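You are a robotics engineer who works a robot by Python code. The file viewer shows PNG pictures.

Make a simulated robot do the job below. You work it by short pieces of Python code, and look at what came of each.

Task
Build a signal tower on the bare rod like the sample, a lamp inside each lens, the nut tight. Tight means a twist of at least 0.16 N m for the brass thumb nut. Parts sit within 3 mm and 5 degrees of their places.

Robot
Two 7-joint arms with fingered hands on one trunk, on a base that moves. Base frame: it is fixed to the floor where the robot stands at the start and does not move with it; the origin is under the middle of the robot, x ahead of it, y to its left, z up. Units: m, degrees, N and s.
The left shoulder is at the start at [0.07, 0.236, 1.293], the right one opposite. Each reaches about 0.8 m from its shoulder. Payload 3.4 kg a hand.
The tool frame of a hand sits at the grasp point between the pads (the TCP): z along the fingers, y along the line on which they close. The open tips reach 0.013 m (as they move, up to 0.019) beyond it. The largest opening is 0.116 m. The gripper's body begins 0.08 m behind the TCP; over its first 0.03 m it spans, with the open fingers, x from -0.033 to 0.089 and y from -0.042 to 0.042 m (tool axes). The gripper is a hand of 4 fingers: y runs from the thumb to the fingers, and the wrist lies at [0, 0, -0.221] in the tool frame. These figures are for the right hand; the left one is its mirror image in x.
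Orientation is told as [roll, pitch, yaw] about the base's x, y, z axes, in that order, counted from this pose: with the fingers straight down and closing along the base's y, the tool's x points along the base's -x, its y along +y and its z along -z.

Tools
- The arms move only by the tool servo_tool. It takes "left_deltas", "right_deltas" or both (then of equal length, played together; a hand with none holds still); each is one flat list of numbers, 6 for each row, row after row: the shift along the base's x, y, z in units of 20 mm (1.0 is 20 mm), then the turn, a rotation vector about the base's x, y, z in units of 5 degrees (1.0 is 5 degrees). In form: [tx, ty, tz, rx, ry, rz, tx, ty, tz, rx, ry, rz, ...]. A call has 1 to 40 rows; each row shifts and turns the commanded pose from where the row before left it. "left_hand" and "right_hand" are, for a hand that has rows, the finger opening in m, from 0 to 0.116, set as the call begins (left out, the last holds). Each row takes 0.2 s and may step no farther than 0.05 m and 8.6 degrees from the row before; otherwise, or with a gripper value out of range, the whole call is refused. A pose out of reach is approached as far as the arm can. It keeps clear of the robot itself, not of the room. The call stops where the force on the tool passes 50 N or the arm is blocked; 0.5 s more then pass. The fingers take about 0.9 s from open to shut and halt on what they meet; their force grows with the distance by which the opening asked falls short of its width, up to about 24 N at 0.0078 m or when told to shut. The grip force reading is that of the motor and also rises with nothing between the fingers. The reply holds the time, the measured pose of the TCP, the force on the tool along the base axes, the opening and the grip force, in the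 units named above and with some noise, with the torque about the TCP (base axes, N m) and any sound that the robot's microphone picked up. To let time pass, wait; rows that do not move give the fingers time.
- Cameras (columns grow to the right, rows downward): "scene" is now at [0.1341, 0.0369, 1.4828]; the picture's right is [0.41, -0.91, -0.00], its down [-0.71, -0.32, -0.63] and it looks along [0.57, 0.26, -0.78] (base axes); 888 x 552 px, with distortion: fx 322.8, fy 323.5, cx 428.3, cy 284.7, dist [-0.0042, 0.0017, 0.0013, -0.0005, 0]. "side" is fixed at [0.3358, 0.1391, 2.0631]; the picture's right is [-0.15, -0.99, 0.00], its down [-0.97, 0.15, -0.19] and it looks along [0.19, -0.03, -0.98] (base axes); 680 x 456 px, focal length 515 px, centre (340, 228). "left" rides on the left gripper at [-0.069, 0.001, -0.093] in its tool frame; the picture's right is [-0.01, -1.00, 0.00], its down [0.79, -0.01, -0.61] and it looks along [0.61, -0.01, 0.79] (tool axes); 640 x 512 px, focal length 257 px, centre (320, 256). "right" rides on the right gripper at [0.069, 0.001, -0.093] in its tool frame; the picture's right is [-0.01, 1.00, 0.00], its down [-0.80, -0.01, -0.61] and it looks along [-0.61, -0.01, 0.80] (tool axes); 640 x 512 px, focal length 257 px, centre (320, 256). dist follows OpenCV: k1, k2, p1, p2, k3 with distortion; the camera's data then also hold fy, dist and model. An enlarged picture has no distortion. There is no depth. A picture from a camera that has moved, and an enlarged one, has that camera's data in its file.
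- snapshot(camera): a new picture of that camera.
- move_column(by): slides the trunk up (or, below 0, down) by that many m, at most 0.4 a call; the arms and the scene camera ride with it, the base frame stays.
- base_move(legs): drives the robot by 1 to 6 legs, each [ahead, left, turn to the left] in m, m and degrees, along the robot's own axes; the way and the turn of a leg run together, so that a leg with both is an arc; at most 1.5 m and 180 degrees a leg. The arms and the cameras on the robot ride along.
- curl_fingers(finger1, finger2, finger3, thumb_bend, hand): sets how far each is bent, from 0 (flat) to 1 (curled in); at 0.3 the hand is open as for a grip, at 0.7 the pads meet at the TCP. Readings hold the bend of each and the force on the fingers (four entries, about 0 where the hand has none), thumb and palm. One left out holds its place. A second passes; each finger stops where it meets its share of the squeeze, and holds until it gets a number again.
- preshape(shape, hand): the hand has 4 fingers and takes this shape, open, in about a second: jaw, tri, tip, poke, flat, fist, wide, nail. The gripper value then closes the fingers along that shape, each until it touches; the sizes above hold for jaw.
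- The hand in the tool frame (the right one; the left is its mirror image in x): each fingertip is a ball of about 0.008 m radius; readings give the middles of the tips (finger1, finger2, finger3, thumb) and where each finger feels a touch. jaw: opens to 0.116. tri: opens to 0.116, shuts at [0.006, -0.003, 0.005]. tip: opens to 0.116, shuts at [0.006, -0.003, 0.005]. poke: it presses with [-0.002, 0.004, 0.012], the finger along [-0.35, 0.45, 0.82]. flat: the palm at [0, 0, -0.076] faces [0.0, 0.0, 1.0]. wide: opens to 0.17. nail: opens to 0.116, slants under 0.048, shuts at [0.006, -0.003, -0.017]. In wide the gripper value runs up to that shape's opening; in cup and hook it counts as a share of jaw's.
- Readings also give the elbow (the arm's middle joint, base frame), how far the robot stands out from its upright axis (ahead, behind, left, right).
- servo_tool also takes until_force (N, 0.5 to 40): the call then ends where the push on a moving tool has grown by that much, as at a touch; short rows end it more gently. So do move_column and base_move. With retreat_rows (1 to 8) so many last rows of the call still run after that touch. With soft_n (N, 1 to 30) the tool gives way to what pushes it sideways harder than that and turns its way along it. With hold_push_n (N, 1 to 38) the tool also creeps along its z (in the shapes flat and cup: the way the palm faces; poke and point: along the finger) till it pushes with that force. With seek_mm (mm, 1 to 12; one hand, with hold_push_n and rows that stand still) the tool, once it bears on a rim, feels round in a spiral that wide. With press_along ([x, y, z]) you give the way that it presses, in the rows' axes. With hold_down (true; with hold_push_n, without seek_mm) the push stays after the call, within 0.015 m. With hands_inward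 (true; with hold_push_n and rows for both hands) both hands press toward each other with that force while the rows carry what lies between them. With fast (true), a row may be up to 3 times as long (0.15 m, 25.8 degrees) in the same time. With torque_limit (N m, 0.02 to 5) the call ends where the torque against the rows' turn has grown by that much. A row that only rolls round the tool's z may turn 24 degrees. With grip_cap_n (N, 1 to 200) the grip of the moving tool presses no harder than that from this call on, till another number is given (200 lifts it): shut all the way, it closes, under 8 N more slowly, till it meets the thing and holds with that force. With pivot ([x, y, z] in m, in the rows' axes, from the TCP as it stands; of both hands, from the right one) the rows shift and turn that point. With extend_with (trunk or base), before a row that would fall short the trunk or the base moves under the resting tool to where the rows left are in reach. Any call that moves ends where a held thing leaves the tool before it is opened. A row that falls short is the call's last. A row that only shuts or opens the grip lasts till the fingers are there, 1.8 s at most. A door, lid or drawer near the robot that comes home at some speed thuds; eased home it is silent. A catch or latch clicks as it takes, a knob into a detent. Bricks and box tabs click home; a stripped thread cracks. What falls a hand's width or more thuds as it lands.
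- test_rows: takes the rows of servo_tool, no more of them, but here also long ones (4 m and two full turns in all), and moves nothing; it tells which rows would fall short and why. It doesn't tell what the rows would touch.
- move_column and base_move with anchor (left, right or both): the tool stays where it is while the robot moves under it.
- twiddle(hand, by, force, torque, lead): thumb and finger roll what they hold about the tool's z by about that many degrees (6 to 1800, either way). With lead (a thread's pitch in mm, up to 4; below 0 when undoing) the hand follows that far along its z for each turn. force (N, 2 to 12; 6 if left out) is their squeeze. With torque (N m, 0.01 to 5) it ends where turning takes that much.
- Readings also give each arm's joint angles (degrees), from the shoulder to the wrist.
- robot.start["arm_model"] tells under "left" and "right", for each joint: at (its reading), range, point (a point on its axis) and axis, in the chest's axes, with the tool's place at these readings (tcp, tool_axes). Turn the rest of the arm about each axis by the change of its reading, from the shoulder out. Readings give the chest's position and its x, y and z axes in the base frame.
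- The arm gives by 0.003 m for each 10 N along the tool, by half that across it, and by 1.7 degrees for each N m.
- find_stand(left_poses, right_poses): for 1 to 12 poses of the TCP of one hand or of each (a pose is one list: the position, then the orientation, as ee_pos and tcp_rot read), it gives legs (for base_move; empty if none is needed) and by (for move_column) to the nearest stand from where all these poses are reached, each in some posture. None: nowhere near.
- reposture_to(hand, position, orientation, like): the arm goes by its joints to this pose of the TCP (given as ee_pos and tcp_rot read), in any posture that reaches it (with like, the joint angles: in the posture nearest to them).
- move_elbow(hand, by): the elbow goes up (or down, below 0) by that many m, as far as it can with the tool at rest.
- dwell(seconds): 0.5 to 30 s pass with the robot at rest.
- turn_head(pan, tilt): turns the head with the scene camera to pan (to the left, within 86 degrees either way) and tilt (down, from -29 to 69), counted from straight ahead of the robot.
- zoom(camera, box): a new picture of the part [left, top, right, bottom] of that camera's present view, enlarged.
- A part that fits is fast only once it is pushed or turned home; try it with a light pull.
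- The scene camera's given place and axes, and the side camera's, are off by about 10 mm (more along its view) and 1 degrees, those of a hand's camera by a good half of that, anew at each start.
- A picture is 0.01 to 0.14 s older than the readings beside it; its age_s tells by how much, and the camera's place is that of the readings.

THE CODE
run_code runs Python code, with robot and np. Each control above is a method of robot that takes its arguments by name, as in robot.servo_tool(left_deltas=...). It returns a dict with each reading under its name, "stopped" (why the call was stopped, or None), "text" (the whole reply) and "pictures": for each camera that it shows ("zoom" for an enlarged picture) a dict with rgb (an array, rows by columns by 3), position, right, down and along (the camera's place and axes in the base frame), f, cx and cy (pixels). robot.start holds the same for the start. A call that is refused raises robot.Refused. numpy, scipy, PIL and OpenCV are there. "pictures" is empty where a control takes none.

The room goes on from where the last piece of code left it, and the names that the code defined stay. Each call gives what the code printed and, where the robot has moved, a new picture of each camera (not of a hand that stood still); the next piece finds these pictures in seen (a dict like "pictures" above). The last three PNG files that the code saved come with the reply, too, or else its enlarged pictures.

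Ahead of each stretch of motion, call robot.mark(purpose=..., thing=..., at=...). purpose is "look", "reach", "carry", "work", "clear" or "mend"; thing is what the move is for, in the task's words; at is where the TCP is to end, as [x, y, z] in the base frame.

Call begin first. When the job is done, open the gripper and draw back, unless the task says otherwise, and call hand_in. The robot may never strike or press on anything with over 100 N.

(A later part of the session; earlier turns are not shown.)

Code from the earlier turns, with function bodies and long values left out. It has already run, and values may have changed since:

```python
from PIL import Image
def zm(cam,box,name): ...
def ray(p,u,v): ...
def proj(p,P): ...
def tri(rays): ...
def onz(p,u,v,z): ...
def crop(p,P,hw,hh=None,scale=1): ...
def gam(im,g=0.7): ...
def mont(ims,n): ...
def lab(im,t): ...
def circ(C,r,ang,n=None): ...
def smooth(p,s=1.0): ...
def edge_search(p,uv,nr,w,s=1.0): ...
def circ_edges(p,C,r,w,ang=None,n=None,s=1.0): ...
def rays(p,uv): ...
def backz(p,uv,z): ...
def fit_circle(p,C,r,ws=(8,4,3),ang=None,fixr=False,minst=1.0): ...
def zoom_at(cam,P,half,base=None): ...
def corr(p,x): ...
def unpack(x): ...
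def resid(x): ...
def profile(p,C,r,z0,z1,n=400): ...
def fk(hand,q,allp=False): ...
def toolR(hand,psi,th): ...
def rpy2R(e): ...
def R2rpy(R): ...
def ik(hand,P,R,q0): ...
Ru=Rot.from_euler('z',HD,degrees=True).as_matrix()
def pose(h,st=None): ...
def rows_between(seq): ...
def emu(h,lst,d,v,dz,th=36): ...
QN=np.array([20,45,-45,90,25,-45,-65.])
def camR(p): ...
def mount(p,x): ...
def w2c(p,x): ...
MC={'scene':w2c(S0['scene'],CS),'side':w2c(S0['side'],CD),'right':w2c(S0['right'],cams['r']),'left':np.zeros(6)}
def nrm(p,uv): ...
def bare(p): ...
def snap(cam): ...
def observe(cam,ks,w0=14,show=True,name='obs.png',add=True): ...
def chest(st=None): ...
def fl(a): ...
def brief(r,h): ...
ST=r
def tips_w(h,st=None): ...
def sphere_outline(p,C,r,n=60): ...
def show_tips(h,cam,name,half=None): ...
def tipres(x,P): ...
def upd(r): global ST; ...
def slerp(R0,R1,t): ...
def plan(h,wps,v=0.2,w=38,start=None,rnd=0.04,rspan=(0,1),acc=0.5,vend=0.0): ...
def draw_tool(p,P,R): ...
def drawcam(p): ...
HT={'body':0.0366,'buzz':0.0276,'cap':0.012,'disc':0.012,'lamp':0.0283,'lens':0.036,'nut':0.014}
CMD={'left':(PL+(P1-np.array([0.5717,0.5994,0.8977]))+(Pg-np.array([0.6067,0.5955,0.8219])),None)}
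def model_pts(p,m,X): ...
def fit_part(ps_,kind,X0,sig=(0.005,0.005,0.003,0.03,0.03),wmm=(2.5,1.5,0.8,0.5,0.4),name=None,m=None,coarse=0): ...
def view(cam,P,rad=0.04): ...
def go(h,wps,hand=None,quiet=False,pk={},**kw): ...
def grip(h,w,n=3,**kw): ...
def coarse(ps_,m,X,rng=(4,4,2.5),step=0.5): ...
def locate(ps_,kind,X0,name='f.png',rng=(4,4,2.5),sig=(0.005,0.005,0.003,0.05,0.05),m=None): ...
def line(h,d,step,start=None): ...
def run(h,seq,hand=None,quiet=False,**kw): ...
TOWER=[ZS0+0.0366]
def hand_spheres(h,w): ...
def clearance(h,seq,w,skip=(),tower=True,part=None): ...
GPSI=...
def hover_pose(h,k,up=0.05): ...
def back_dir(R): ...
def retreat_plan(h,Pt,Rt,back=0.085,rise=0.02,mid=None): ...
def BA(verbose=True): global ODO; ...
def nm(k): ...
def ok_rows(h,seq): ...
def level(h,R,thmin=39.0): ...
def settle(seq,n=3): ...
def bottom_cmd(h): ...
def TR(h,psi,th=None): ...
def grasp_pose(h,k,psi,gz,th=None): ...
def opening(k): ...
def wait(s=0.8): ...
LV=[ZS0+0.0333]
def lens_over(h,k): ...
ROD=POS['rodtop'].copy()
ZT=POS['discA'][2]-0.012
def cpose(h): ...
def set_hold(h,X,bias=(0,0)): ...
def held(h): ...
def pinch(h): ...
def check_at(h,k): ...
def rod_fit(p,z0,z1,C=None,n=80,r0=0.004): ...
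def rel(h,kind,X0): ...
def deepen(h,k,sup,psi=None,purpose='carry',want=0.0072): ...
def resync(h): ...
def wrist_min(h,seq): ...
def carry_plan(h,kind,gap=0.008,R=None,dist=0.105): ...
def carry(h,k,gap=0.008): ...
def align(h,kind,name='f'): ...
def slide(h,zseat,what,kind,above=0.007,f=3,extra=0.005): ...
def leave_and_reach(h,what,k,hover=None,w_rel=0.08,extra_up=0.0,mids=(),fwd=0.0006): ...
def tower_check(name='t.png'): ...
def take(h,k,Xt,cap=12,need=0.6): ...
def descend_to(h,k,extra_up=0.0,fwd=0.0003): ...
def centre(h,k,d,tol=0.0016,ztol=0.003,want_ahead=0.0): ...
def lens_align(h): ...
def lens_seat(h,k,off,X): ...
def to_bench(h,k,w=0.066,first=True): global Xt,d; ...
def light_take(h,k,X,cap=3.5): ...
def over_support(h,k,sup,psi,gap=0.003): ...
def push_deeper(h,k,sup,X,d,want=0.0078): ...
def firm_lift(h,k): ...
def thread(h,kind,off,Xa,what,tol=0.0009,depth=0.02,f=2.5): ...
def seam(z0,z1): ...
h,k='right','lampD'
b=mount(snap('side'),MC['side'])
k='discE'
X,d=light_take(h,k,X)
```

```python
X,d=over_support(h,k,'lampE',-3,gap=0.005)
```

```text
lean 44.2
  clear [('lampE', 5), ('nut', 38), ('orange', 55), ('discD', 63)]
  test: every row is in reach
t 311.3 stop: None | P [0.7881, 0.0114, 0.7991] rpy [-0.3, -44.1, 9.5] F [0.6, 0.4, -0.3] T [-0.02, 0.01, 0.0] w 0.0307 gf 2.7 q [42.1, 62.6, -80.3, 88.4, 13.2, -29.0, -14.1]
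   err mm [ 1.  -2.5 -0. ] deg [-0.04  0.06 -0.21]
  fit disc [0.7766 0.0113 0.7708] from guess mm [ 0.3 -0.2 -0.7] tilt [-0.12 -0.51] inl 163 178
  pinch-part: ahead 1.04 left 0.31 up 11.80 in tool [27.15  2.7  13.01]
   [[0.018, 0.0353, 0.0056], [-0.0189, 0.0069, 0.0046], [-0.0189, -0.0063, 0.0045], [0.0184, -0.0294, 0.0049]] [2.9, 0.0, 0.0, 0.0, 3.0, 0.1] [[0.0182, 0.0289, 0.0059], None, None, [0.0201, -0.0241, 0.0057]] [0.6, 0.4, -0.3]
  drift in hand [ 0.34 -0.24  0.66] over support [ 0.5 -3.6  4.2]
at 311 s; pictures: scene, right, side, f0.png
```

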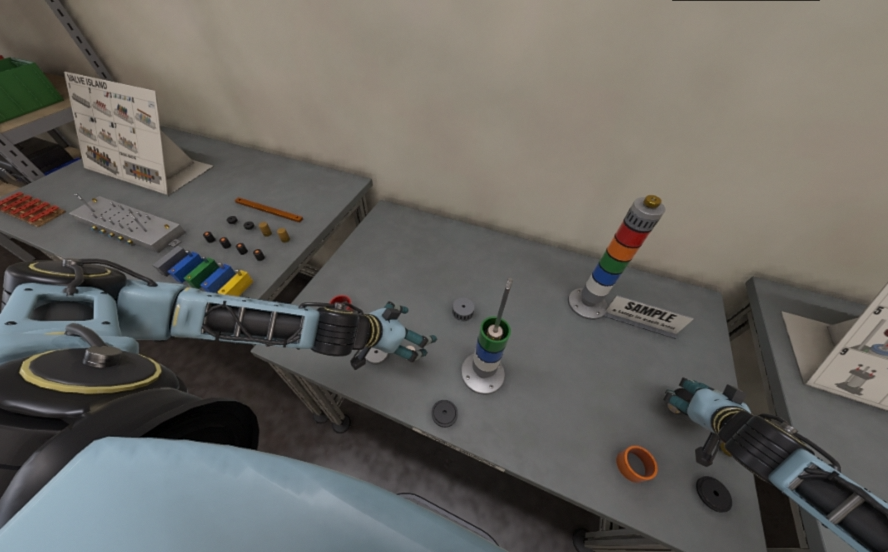

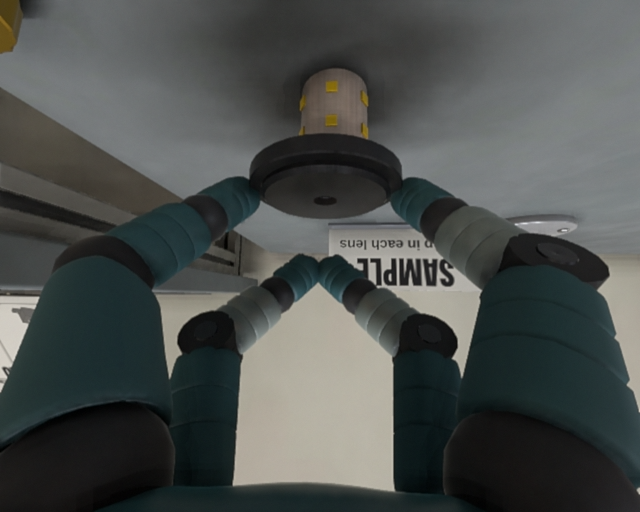

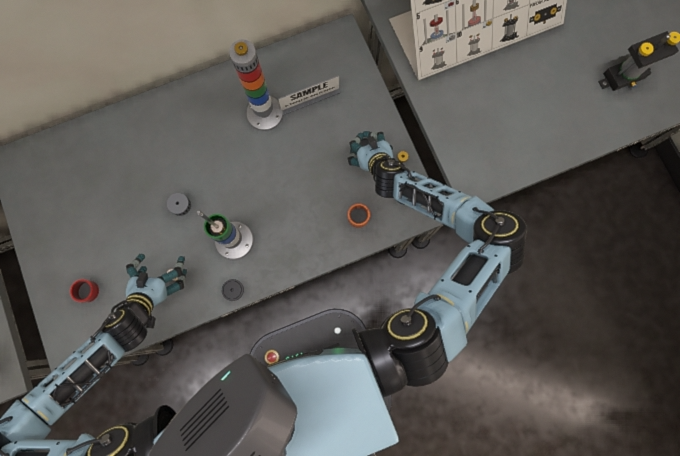

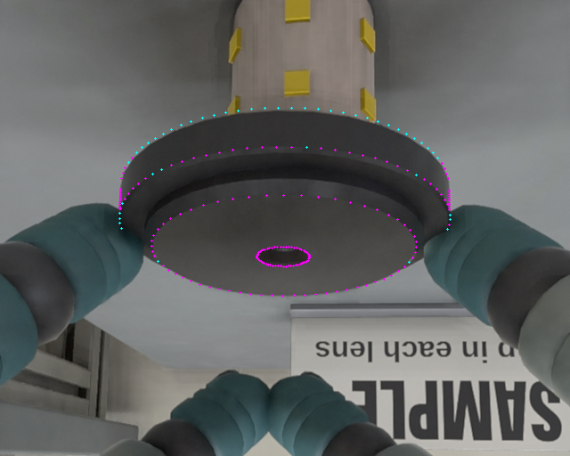

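```python
X,d=push_deeper(h,k,'lampE',X,d)
```

```text
t 312.8 stop: None | P [0.7886, 0.0127, 0.791] rpy [-0.3, -44.1, 9.5] F [0.2, 0.1, 2.6] T [0.02, 0.04, 0.0] w 0.0315 gf 2.2 q [41.2, 61.3, -80.0, 86.5, 12.0, -28.2, -13.5]
   err mm [ 1.5 -1.2  1. ] deg [-0.04  0.06 -0.21]
  mean F [0.39, -0.43, 1.76]
  fit disc [0.7792 0.0126 0.7659] from guess mm [ 2.6  1.3 -0.7] tilt [ 0.21 -0.11] inl 167 188
  pinch-part: ahead -0.74 left -0.02 up 7.46 in tool [22.86  2.65 11.12]
   [[0.0187, 0.0363, 0.0051], [-0.0189, 0.0069, 0.0046], [-0.019, -0.0063, 0.0041], [0.0177, -0.0311, 0.0054]] [2.0, 0.1, 0.1, 0.0, 2.3, 0.0] [[0.0181, 0.0293, 0.0043], None, None, [0.0189, -0.0239, 0.0043]] [0.8, -0.6, 2.6]
at 313 s; pictures: scene, right, side, f0.png
```

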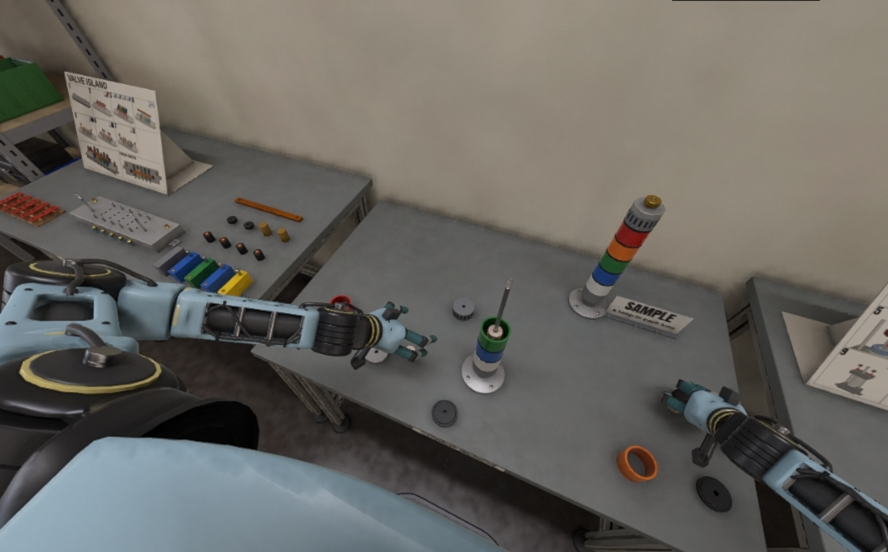

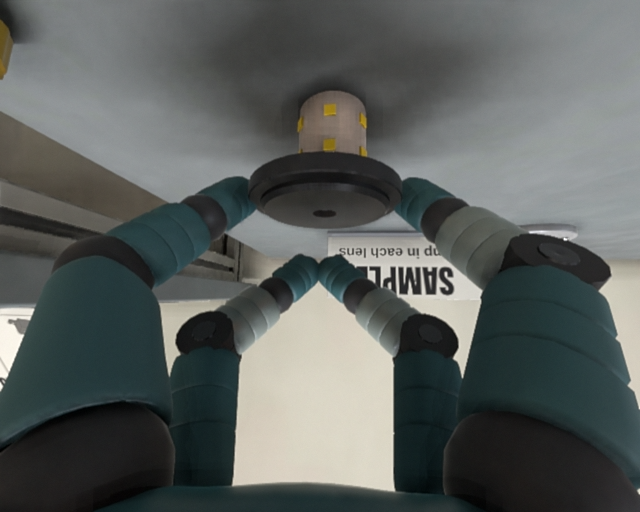

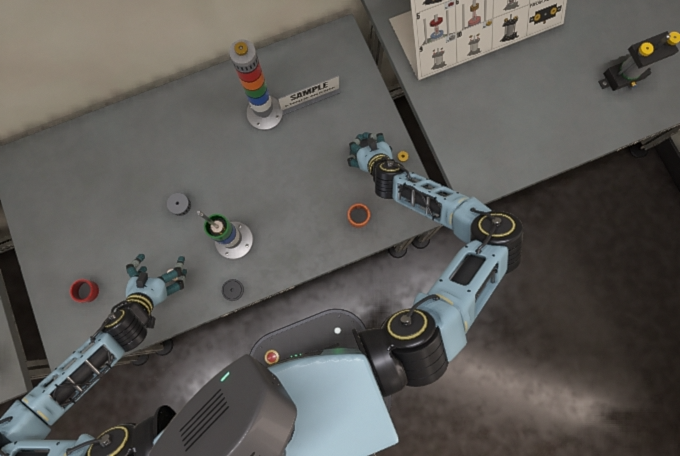

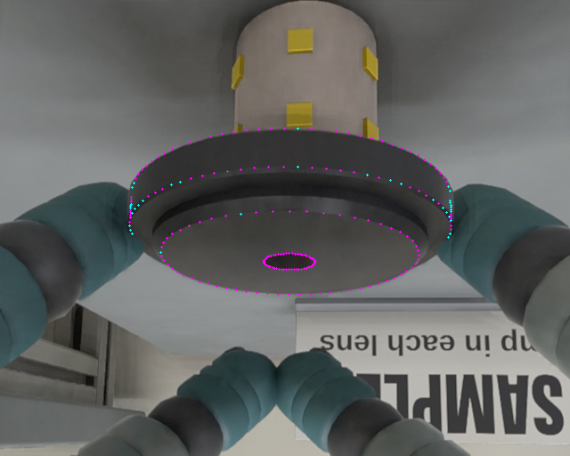

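```python
def firm_lift(h,k):
    robot.mark(purpose='carry',thing=nm(k),at=fl(CMD[h][0]+[0,0,0.006]))
    r=run(h,[CMD[h]]+line(h,[0,0,0.006],0.002),hand=0.0,grip_cap_n=12,quiet=True)
    for i in range(3):
        f=ST[h+'_finger forces']
        if min(f[0],f[4])>4.5: break
        wait(0.5)
    X,d=rel(h,'disc',held(h)); set_hold(h,X)
    f=ST[h+'_finger forces']
    if min(f[0],f[4])<4 or not(0.0055<d[2]<0.009) or np.degrees(np.hypot(*X[3:]))>4: raise RuntimeError('hold not good')
    return X,d
X,d=firm_lift(h,k)
off,Xa=carry(h,k)
```

```text
fit disc [0.7796 0.0124 0.7707] from guess mm [-0.3  0.4 -0.3] tilt [ 0.01 -0.3 ] inl 165 191
  pinch-part: ahead -0.84 left -0.72 up 8.10 in tool [23.23  3.1  11.2 ]
   [[0.0186, 0.0349, 0.0047], [-0.019, 0.0055, 0.004], [-0.0188, -0.0058, 0.0038], [0.0178, -0.0302, 0.0049]] [5.3, 0.0, 0.0, 0.1, 5.1, 0.1] [[0.0176, 0.0297, 0.0051], None, None, [0.018, -0.0242, 0.0044]] [-0.1, 0.0, -0.2]
  lean 43.8
  clear [('lampE', 12), ('rod', 13), ('nut', 54), ('orange', 57)]
  test: every row is in reach
  wrist 0.303
t 320.1 stop: None | P [0.6052, 0.3905, 1.1062] rpy [-0.2, -43.9, 54.5] F [-0.1, 0.5, -0.8] T [-0.01, 0.01, 0.01] w 0.0311 gf 5.3 q [79.6, 33.2, -76.4, 123.6, 54.4, -71.3, -40.6]
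   err mm [ 0.8 -2.9  0.8] deg [ 0.11 -0.01 -0.14]
  forces [5.1, 0.1, 0.1, 0.1, 5.3, 0.1]
  fit disc [0.598  0.3855 1.0809] from guess mm [ 0.2 -0.1  0.2] tilt [-0.08 -0.13] inl 175 189
  fit disc [0.5978 0.3832 1.0808] from guess mm [-0.1 -2.3 -0. ] tilt [-0.05 -0.15] inl 96 129
  rod lat hand 0.96 r 3.918 sd 0.02 | scene 0.07 r 3.93 sd 0.01
  offsets: hand lat -3.29 range -1.22/-1.75 scene lat -4.84 -> [ 1.12 -4.43] resid [-0.07  0.28 -1.87 -1.34] gap 7.7
at 321 s; pictures: scene, right, side, f0.png, f1.png
```

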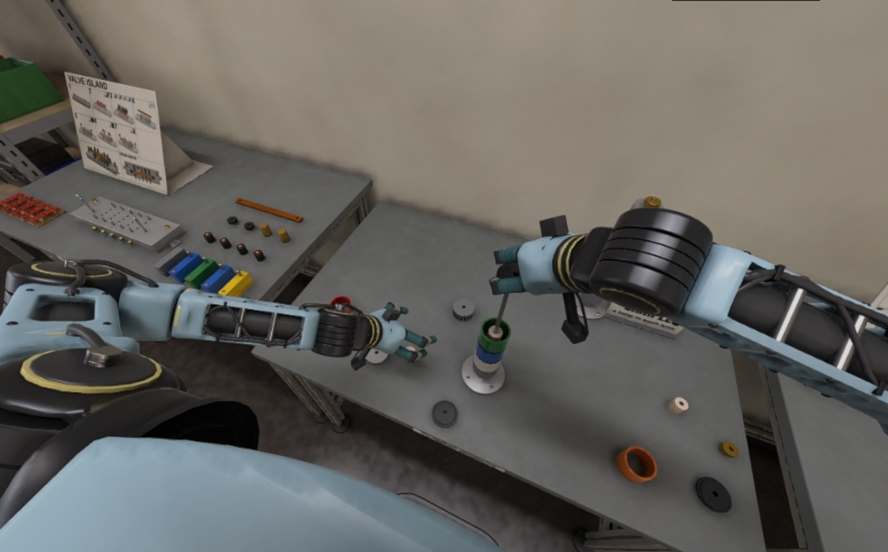

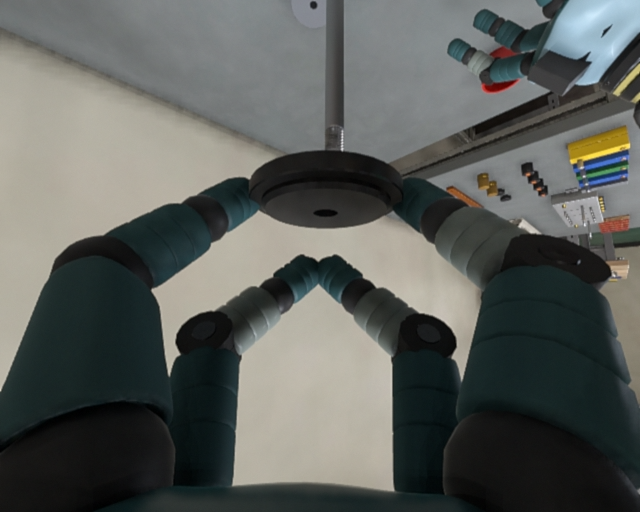

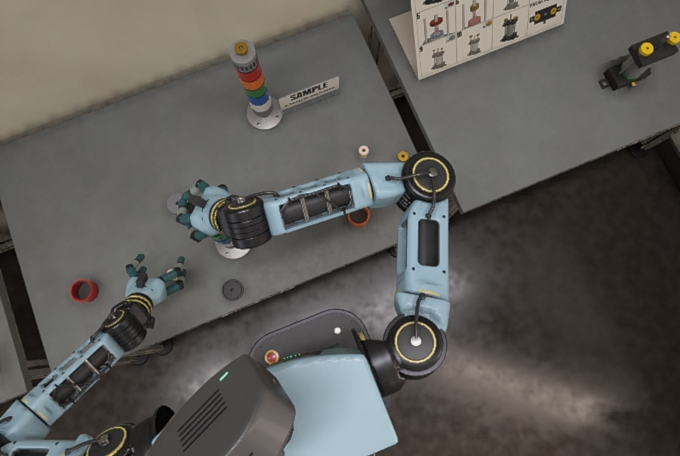

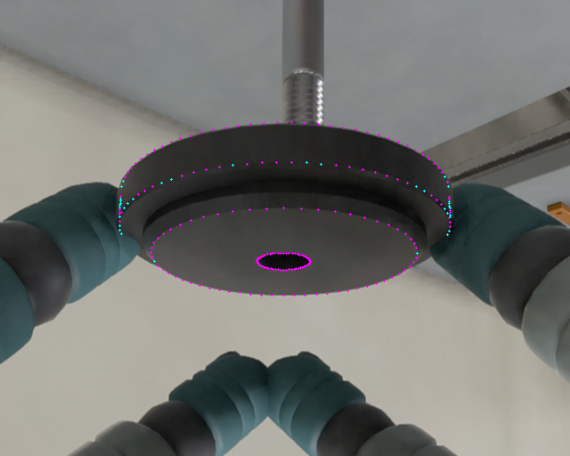

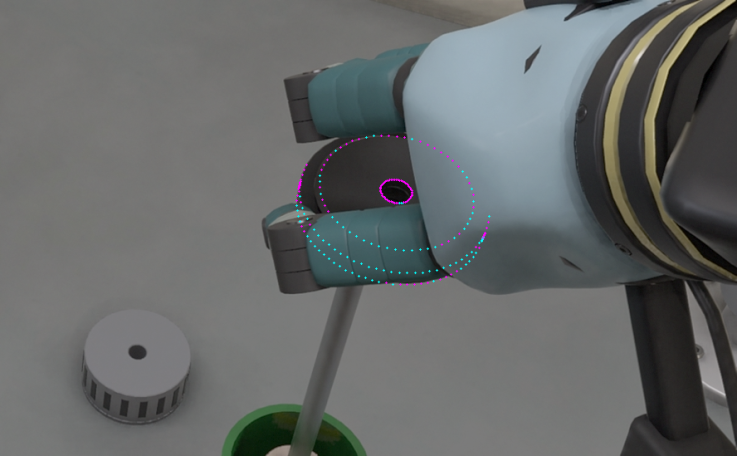

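```python
good=thread(h,'disc',off,Xa,'black disc',tol=0.0011); print(good)
if good: X=slide(h,LV[0]+0.036-0.0028,'black disc','disc')
```

```text
fit disc [0.5955 0.3889 1.0788] from guess mm [ 0.1  0.2 -0.1] tilt [ 0.11 -0.16] inl 178 192
  fit disc [0.5947 0.3873 1.0788] from guess mm [-0.8 -1.6 -0. ] tilt [ 0.11 -0.16] inl 92 120
  rod lat hand 0.65 r 3.966 sd 0.02 | scene 0.04 r 3.93 sd 0.01
  offsets: hand lat 0.95 range 0.18/0.79 scene lat -0.03 -> [-1.18 -0.12] resid [-0.06  0.22 -0.97 -1.58] gap 5.6
  fit disc [0.597  0.3895 1.0761] from guess mm [-0.1 -0.2  0.1] tilt [ 0.05 -0.26] inl 171 191
  fit disc [0.5967 0.3876 1.0755] from guess mm [-0.3 -1.9 -0.6] tilt [ 0.07 -0.22] inl 104 127
  rod lat hand 0.57 r 3.925 sd 0.01 | scene 0.05 r 3.93 sd 0.01
  offsets: hand lat 0.16 range 1.54/1.18 scene lat -0.24 -> [-0.12 -0.01] resid [-0.07  0.26 -1.62 -1.26] gap 2.9
t 327.0 stop: None | P [0.6047, 0.3959, 1.078] rpy [-0.2, -43.9, 54.5] F [0.4, -0.4, -0.5] T [0.03, 0.02, 0.01] w 0.0311 gf 5.0 q [76.6, 32.6, -79.2, 123.0, 49.6, -69.2, -39.6]
   err mm [ 0.2 -1.9  1.8] deg [ 0.11 -0.01 -0.14]
  fit disc [0.5976 0.3898 1.0533] from guess mm [ 0.3  0.4 -0.2] tilt [ 0.13 -0.3 ] inl 147 161
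True
t 329.7 stop: None | P [0.6049, 0.3956, 0.9587] rpy [-0.2, -43.9, 54.5] F [-0.4, 0.9, 0.4] T [0.0, 0.0, 0.01] w 0.0311 gf 5.6 q [65.4, 32.7, -89.6, 117.4, 31.6, -58.2, -36.3]
   err mm [ 0.4 -2.2 -0.3] deg [ 0.11 -0.01 -0.14]
  fit disc [0.598  0.3906 0.9345] from guess mm [-0.4 -0.7  0.2] tilt [-0.14 -0.16] inl 149 168
t 331.4 stop: stopped in row 6 (right hand): the force on the tool changed by as much as was asked; the commanded pose now lies on the row's line, as far along as the tool got | P [0.6047, 0.3955, 0.9539] rpy [-0.2, -43.7, 54.6] F [-0.3, -0.8, 1.8] T [-0.01, -0.01, 0.0] w 0.0307 gf 7.0 q [64.7, 32.6, -89.9, 116.9, 30.8, -57.6, -36.3]
   err mm [ 0.2 -2.3  6.9] deg [-0.05  0.11 -0.04]
  fit disc [0.5967 0.3877 0.93  ] from guess mm [-0.5 -1.5  0.5] tilt [-0.2   0.66] inl 155 169
   over seat mm 1.5 1.2 [6.4, 0.0, 0.1, 0.0, 6.6, 0.1]
at 331 s; pictures: scene, right, side, f2.png, f0.png, f1.png
```

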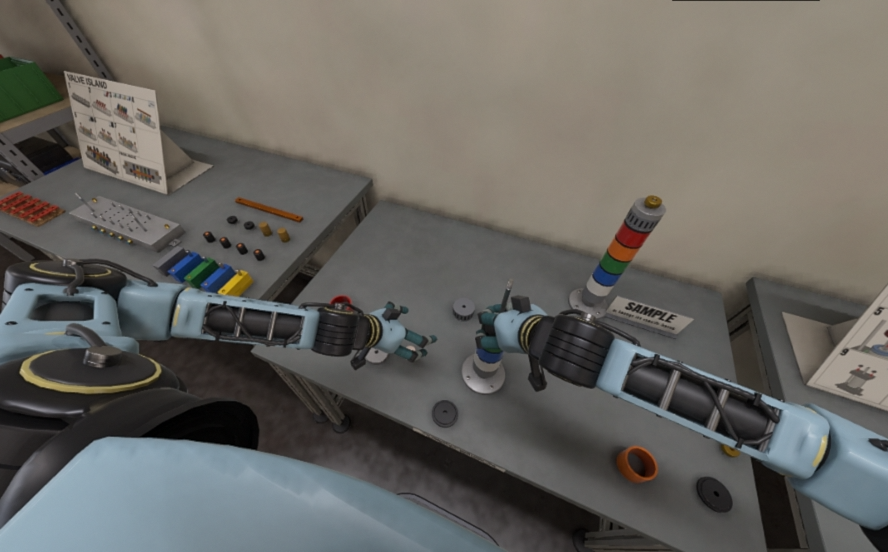

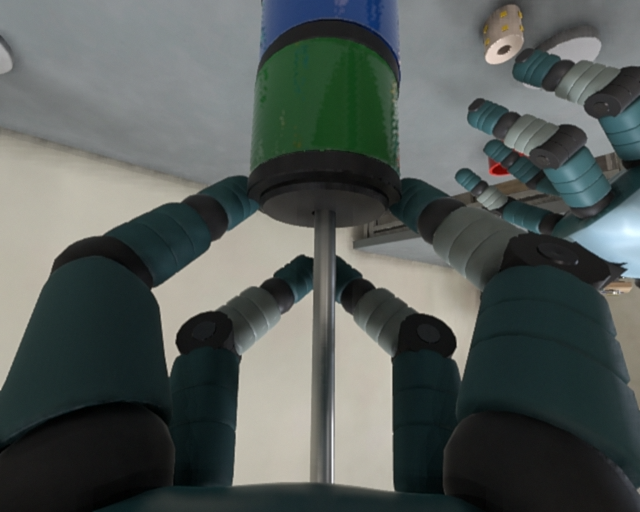

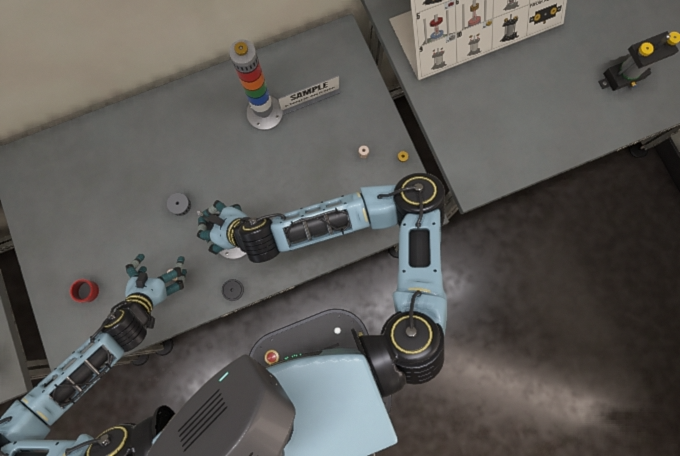

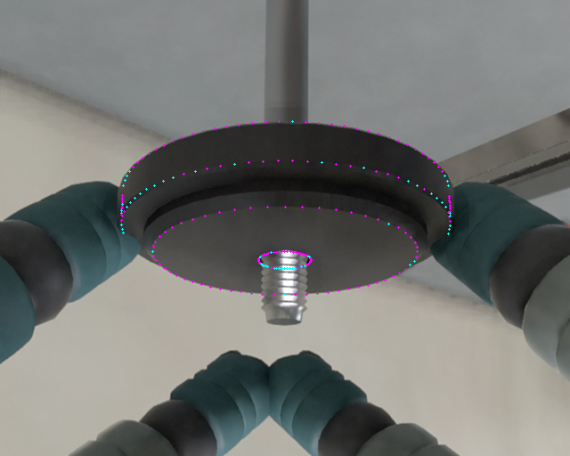

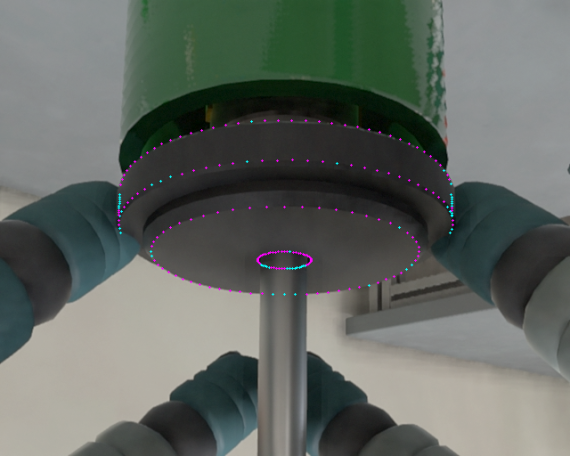

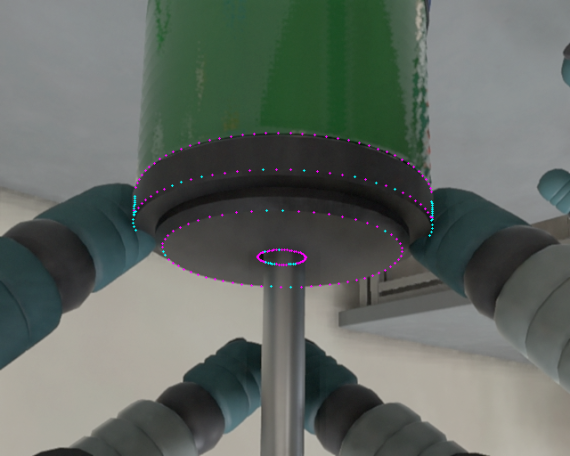

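```python
p=view(h,X[:3]+[0,0,0.0],0.036); Image.fromarray(gam(p['rgb'])).save('f0.png')
print([(round(z-X[2]*1000,1),g) for z,g in profile(p,X[:3],0.0278,X[2]-0.045,X[2]+0.012,400)], X[2], LV[0]+0.036)
```

```text
[(np.float64(-16.6), 8.4), (np.float64(-15.7), 31.7), (np.float64(3.0), 39.2), (np.float64(9.3), 6.5), (np.float64(10.6), 3.7), (np.float64(11.3), 2.9)] 0.9299807840320145 0.9312588553563604
at 331 s; pictures: f0.png
```

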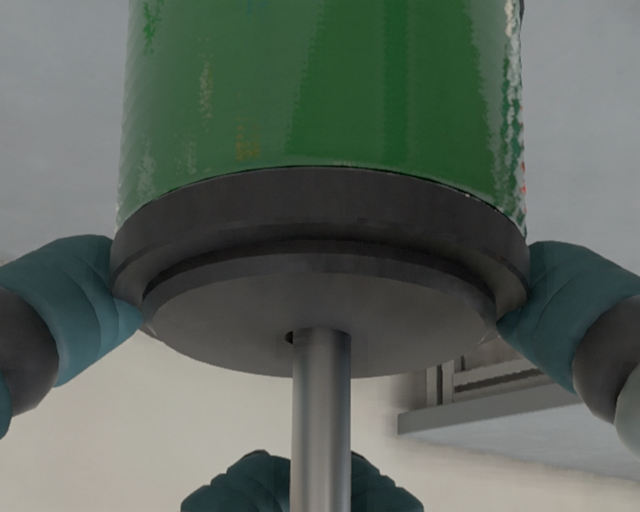

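```python
LV[0]+=0.042; TOWER[0]=LV[0]+0.0036
r=leave_and_reach('right','black disc','orange',hover=0.07)
seam(LV[0]-0.06,LV[0]+0.004)
h='left'; k='lampA'
Xt,d=descend_to(h,k,fwd=0.0)
```

```text
clear [('tower', 10), ('rod', 15), ('orange', 53), ('discD', 95)]
  wrist 0.262
  clear [('tower', 10), ('rod', 15), ('orange', 53), ('discD', 95)]
  wrist 0.261
  clear [('tower', 10), ('rod', 15), ('orange', 53), ('discD', 95)]
  wrist 0.272
  test: every row is in reach
   tips [[0.0192, 0.0485, 0.0053], [-0.0191, 0.049, 0.0055], [-0.0193, -0.0482, 0.0052], [0.0193, -0.0484, 0.0046]] [0.0, 0.0, 0.1, 0.0, 0.0, 0.1]
t 336.9 stop: None | P [0.6141, 0.0603, 0.8487] rpy [0.0, -44.1, 24.1] F [-0.6, 0.7, 0.5] T [0.01, 0.03, -0.03] w 0.0808 gf 0.0 q [38.2, 84.6, -91.4, 128.1, -11.3, -36.0, 0.0]
   err mm [-0.6 -1.6 -1.4] deg [ 0.04 -0.09 -0.4 ]
  bands []
  clear [('cap', 15), ('lampA', 25), ('discC', 64), ('foot', 69)]
  test: every row is in reach
t 338.7 stop: None | P [0.5403, 0.5466, 0.7738] rpy [0.1, 43.5, 167.3] F [0.1, 0.2, 0.5] T [-0.02, 0.01, 0.0] w 0.0797 gf 0.0 q [27.5, 63.0, -80.1, 108.9, -5.9, -28.3, -19.2]
   err mm [-0.  -0.9  0.7] deg [ 0.04  0.5  -0.27]
  fit lamp [0.53   0.549  0.7391] from guess mm [-0.4 -0.7  0.8] tilt [-0.02 -0.05] inl 159 199
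  pinch-part: ahead 0.5 left -0.5 up 17.6
at 339 s; pictures: scene, right, left, side, t.png, f0.png
```

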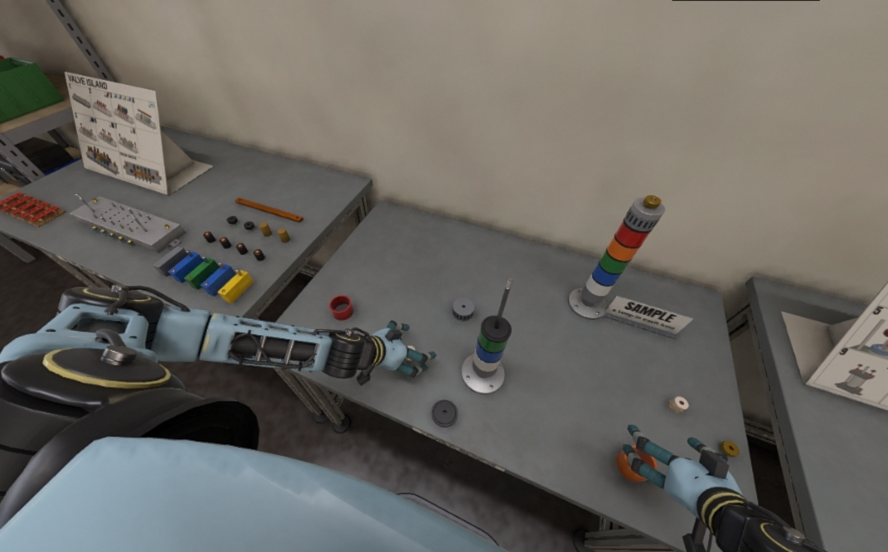

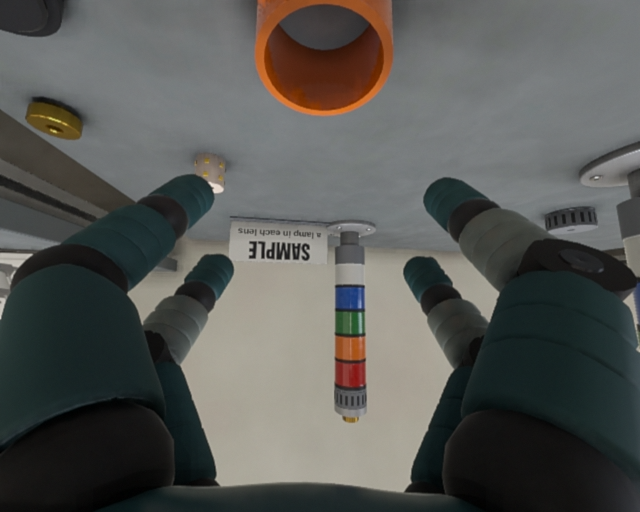

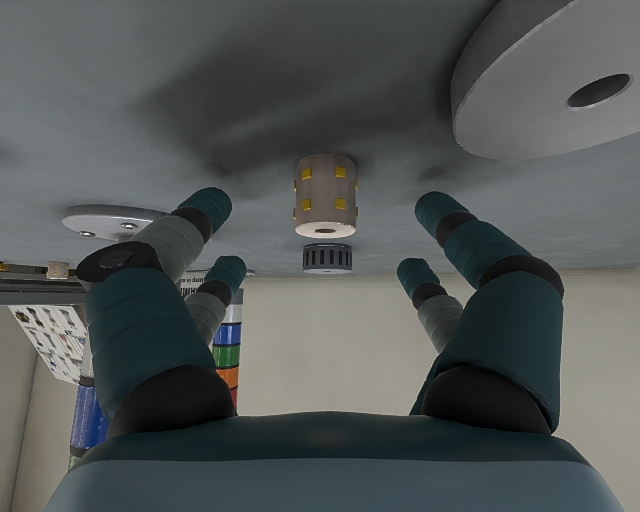

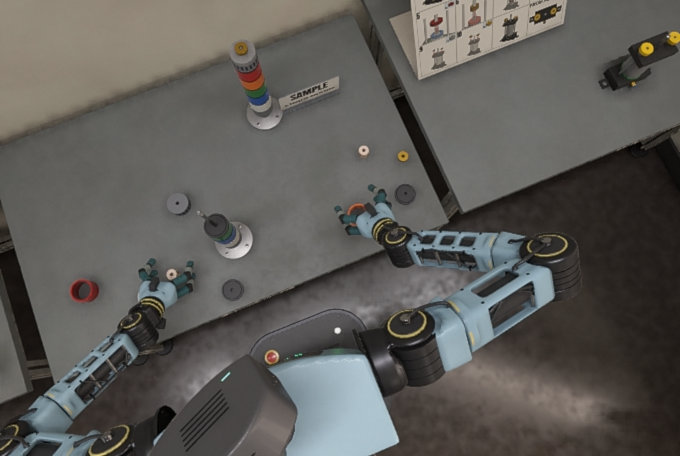

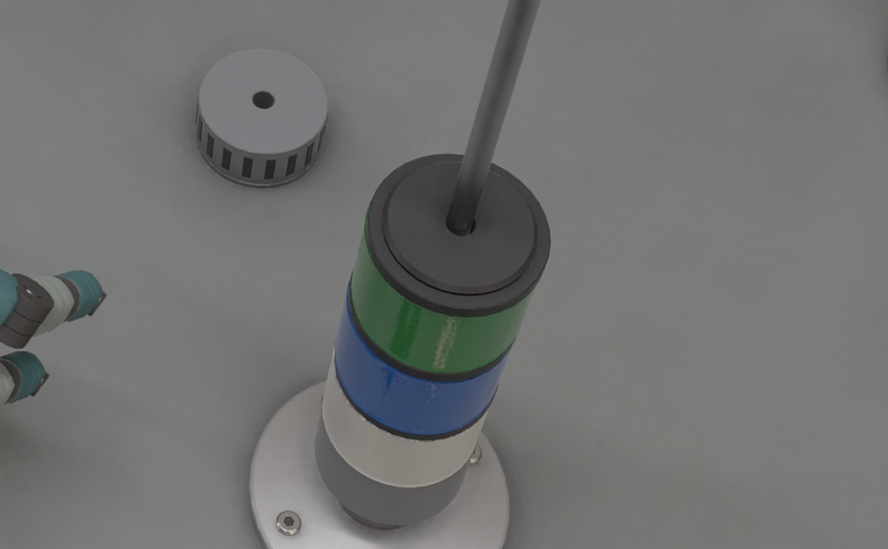

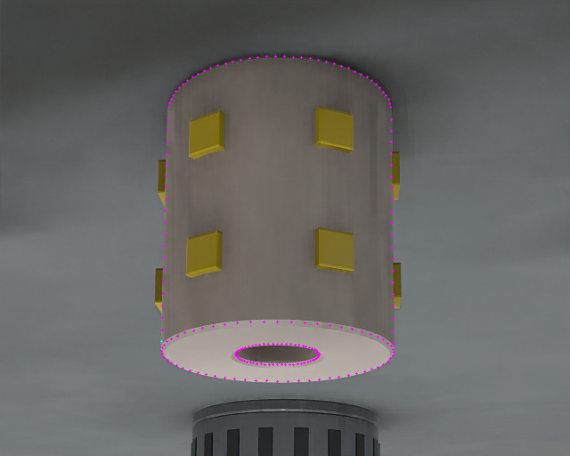

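```python
Xt,d=centre(h,k,d)
X=take(h,k,Xt)
off,Xa=carry(h,k)
```

```text
tips [[-0.019, 0.0205, 0.0045], [0.0186, 0.0109, 0.0047], [0.0186, -0.0116, 0.0051], [-0.0179, -0.0196, 0.0049]] [0.2, 0.0, 0.1, 0.0, 0.3, 0.1]
  forces [11.5, 0.0, 0.0, 0.0, 11.5, 0.0] gf 12.0 F [-0.13, 0.01, 0.41] tips [-0.019, 0.0195, 0.0049] [-0.0178, -0.0164, 0.004]
  fit lamp [0.5296 0.5479 0.7396] from guess mm [-0.5  1.   0.4] tilt [ 0.88 -1.55] inl 153 183
  pinch-part [ 0.5 -1.  17.9]
  lean 42.1
  wrist near 0.256
  wrist near 0.269
  clear [('rod', 8), ('cap', 24), ('tower', 75), ('discC', 80)]
  test: every row is in reach
  wrist 0.286
t 348.4 stop: None | P [0.6089, 0.3834, 1.1154] rpy [1.5, 42.1, 151.3] F [-0.3, -1.0, -0.1] T [0.02, -0.01, -0.01] w 0.014 gf 12.3 q [78.7, 47.5, -71.7, 128.4, 64.8, -68.4, -50.0]
   err mm [1.2 0.1 0.7] deg [ 0.15 -0.07 -0.23]
  forces [11.4, 0.0, 0.1, 0.0, 11.3, 0.0]
  fit lamp [0.5966 0.3882 1.0818] from guess mm [0.1 0.2 0. ] tilt [ 0.23 -0.13] inl 150 177
  fit lamp [0.5975 0.3882 1.0812] from guess mm [ 0.9 -0.  -0.6] tilt [ 0.27 -0.08] inl 104 109
  rod lat hand -0.53 r 4.001 sd 0.02 | scene 0.12 r 3.93 sd 0.02
  offsets: hand lat 0.83 range -0.25/0.03 scene lat 0.03 -> [0.92 0.41] resid [-0.03  0.12  0.85  0.57] gap 8.6
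at 349 s; pictures: scene, left, side, f0.png, f1.png
```

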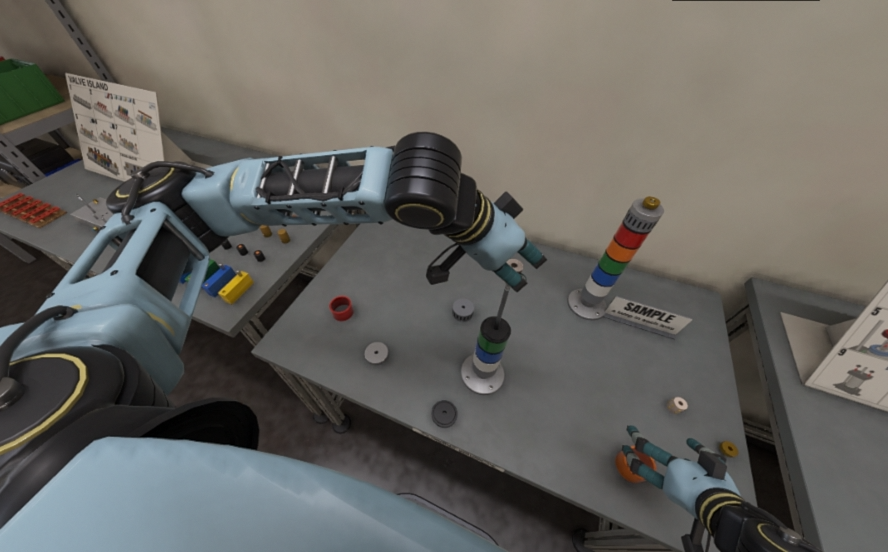

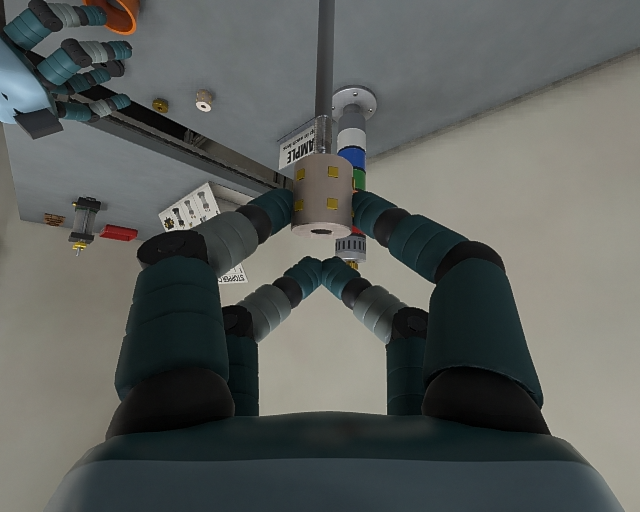

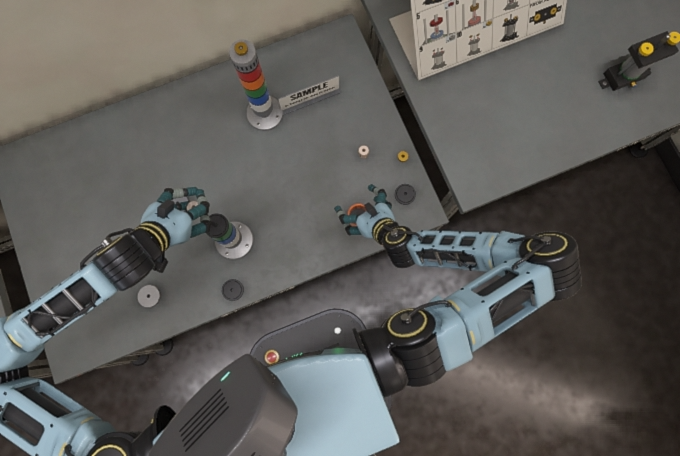

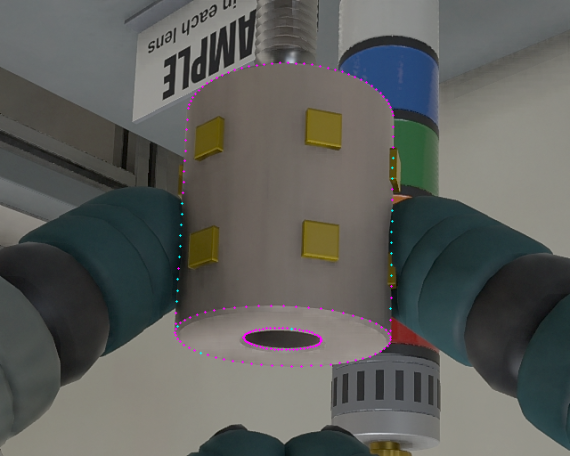

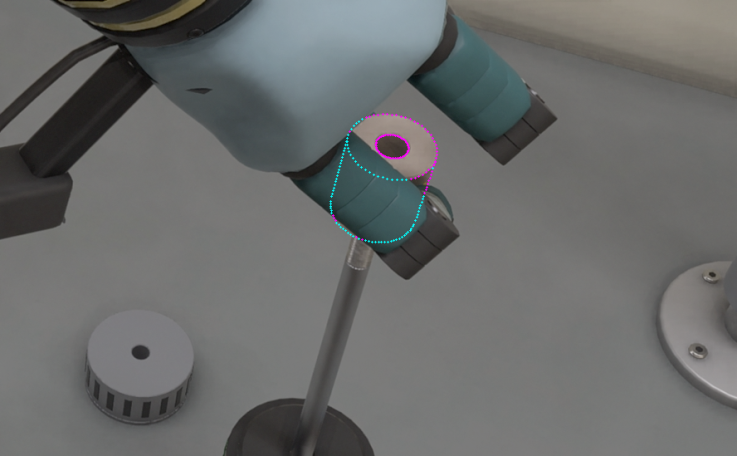

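```python
good=thread(h,'lamp',off,Xa,'lamp',tol=0.0011,depth=0.028); print(good)
if good: X=slide(h,TOWER[0],'lamp','lamp')
```

```text
t 352.9 stop: stopped in row 13 (left hand): the force on the tool changed by as much as was asked; the commanded pose now lies on the row's line, as far along as the tool got | P [0.6078, 0.3845, 1.0807] rpy [1.5, 42.1, 151.4] F [-1.9, -1.4, -2.1] T [-0.03, 0.02, 0.02] w 0.0137 gf 11.7 q [74.4, 48.3, -74.5, 128.9, 58.9, -65.2, -49.4]
   err mm [0.8 1.5 2.6] deg [ 0.15 -0.07 -0.13]
  fit lamp [0.5973 0.3879 1.0454] from guess mm [ 0.2  0.1 -0.1] tilt [-1.25 -0.44] inl 142 169
False
at 353 s; pictures: scene, left, side, f2.png
```

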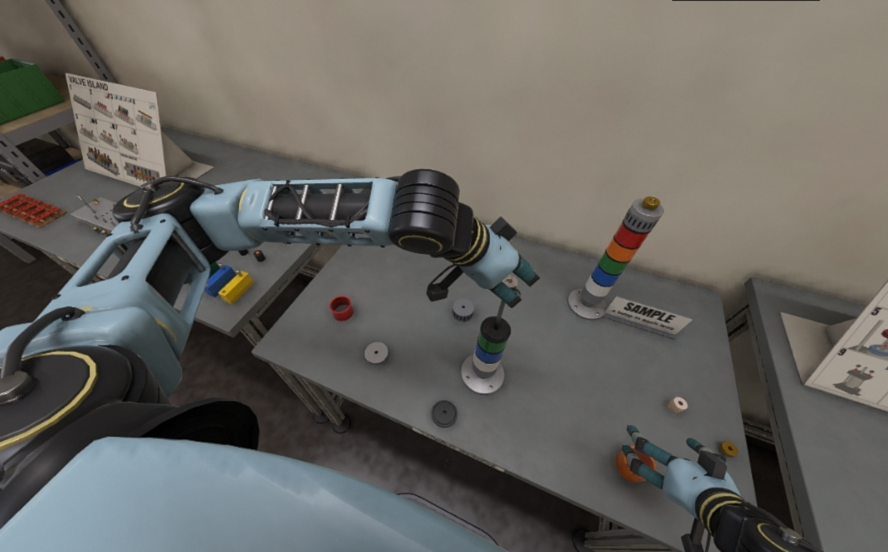

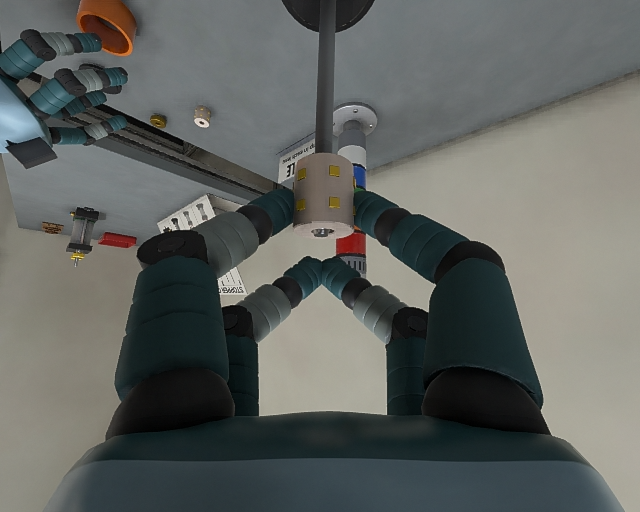

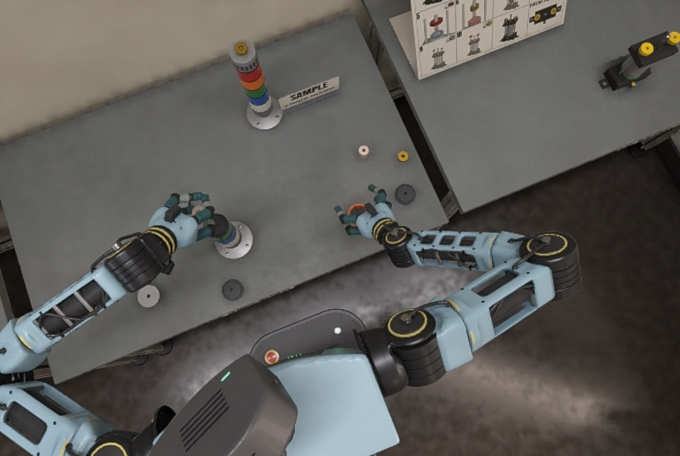

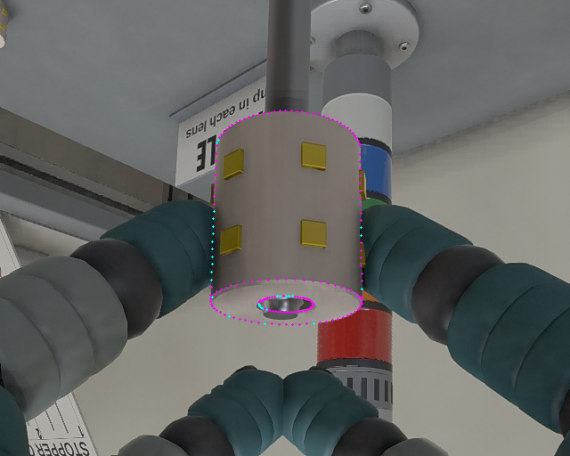

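```python
Xh=held(h); X=locate([view(h,Xh[:3]+[0,0,HT['lamp']/2],0.03)],'lamp',Xh,name='f2.png'); set_hold(h,X)
print(ROD, CMD[h][0], cpose(h)[0])
d_=held(h)[2]-TOWER[0]
robot.mark(purpose='carry',thing='lamp',at=fl(CMD[h][0]-[0,0,d_]))
r=go(h,[(CMD[h][0]+[-0.0005,-0.0004,-(d_-0.008)],None)],pk=dict(v=0.075,acc=0.2))
X=slide(h,TOWER[0],'lamp','lamp')
```

```text
fit lamp [0.5973 0.3879 1.0454] from guess mm [ 0.2  0.1 -0.1] tilt [-1.27 -0.35] inl 148 173
[0.59669145 0.38783274 1.0732082 ] [0.60703046 0.38299553 1.0807    ] [0.60800243 0.38290132 1.07905725]
t 355.0 stop: None | P [0.6075, 0.383, 0.9846] rpy [1.5, 42.1, 151.4] F [-0.8, -0.7, 0.6] T [0.01, 0.03, 0.0] w 0.0137 gf 12.1 q [63.0, 48.1, -81.7, 125.3, 42.8, -55.9, -48.0]
   err mm [1.  0.4 0.5] deg [ 0.15 -0.07 -0.13]
t 357.0 stop: stopped in row 7 (left hand): the force on the tool changed by as much as was asked; the commanded pose now lies on the row's line, as far along as the tool got | P [0.6081, 0.3832, 0.975] rpy [1.5, 41.9, 151.4] F [-1.0, -1.0, 1.1] T [0.02, 0.03, -0.02] w 0.0136 gf 12.1 q [62.0, 47.9, -82.3, 124.6, 41.4, -55.1, -47.9]
   err mm [1.6 0.6 5. ] deg [ 0.24  0.1  -0.13]
  fit lamp [0.5959 0.3871 0.942 ] from guess mm [0.1 0.1 0.5] tilt [-0.59 -0.76] inl 139 153
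   over seat mm 1.2 0.5 [12.6, 0.0, 0.1, 0.1, 11.2, 0.0]
at 357 s; pictures: scene, left, side, f2.png, f1.png
```

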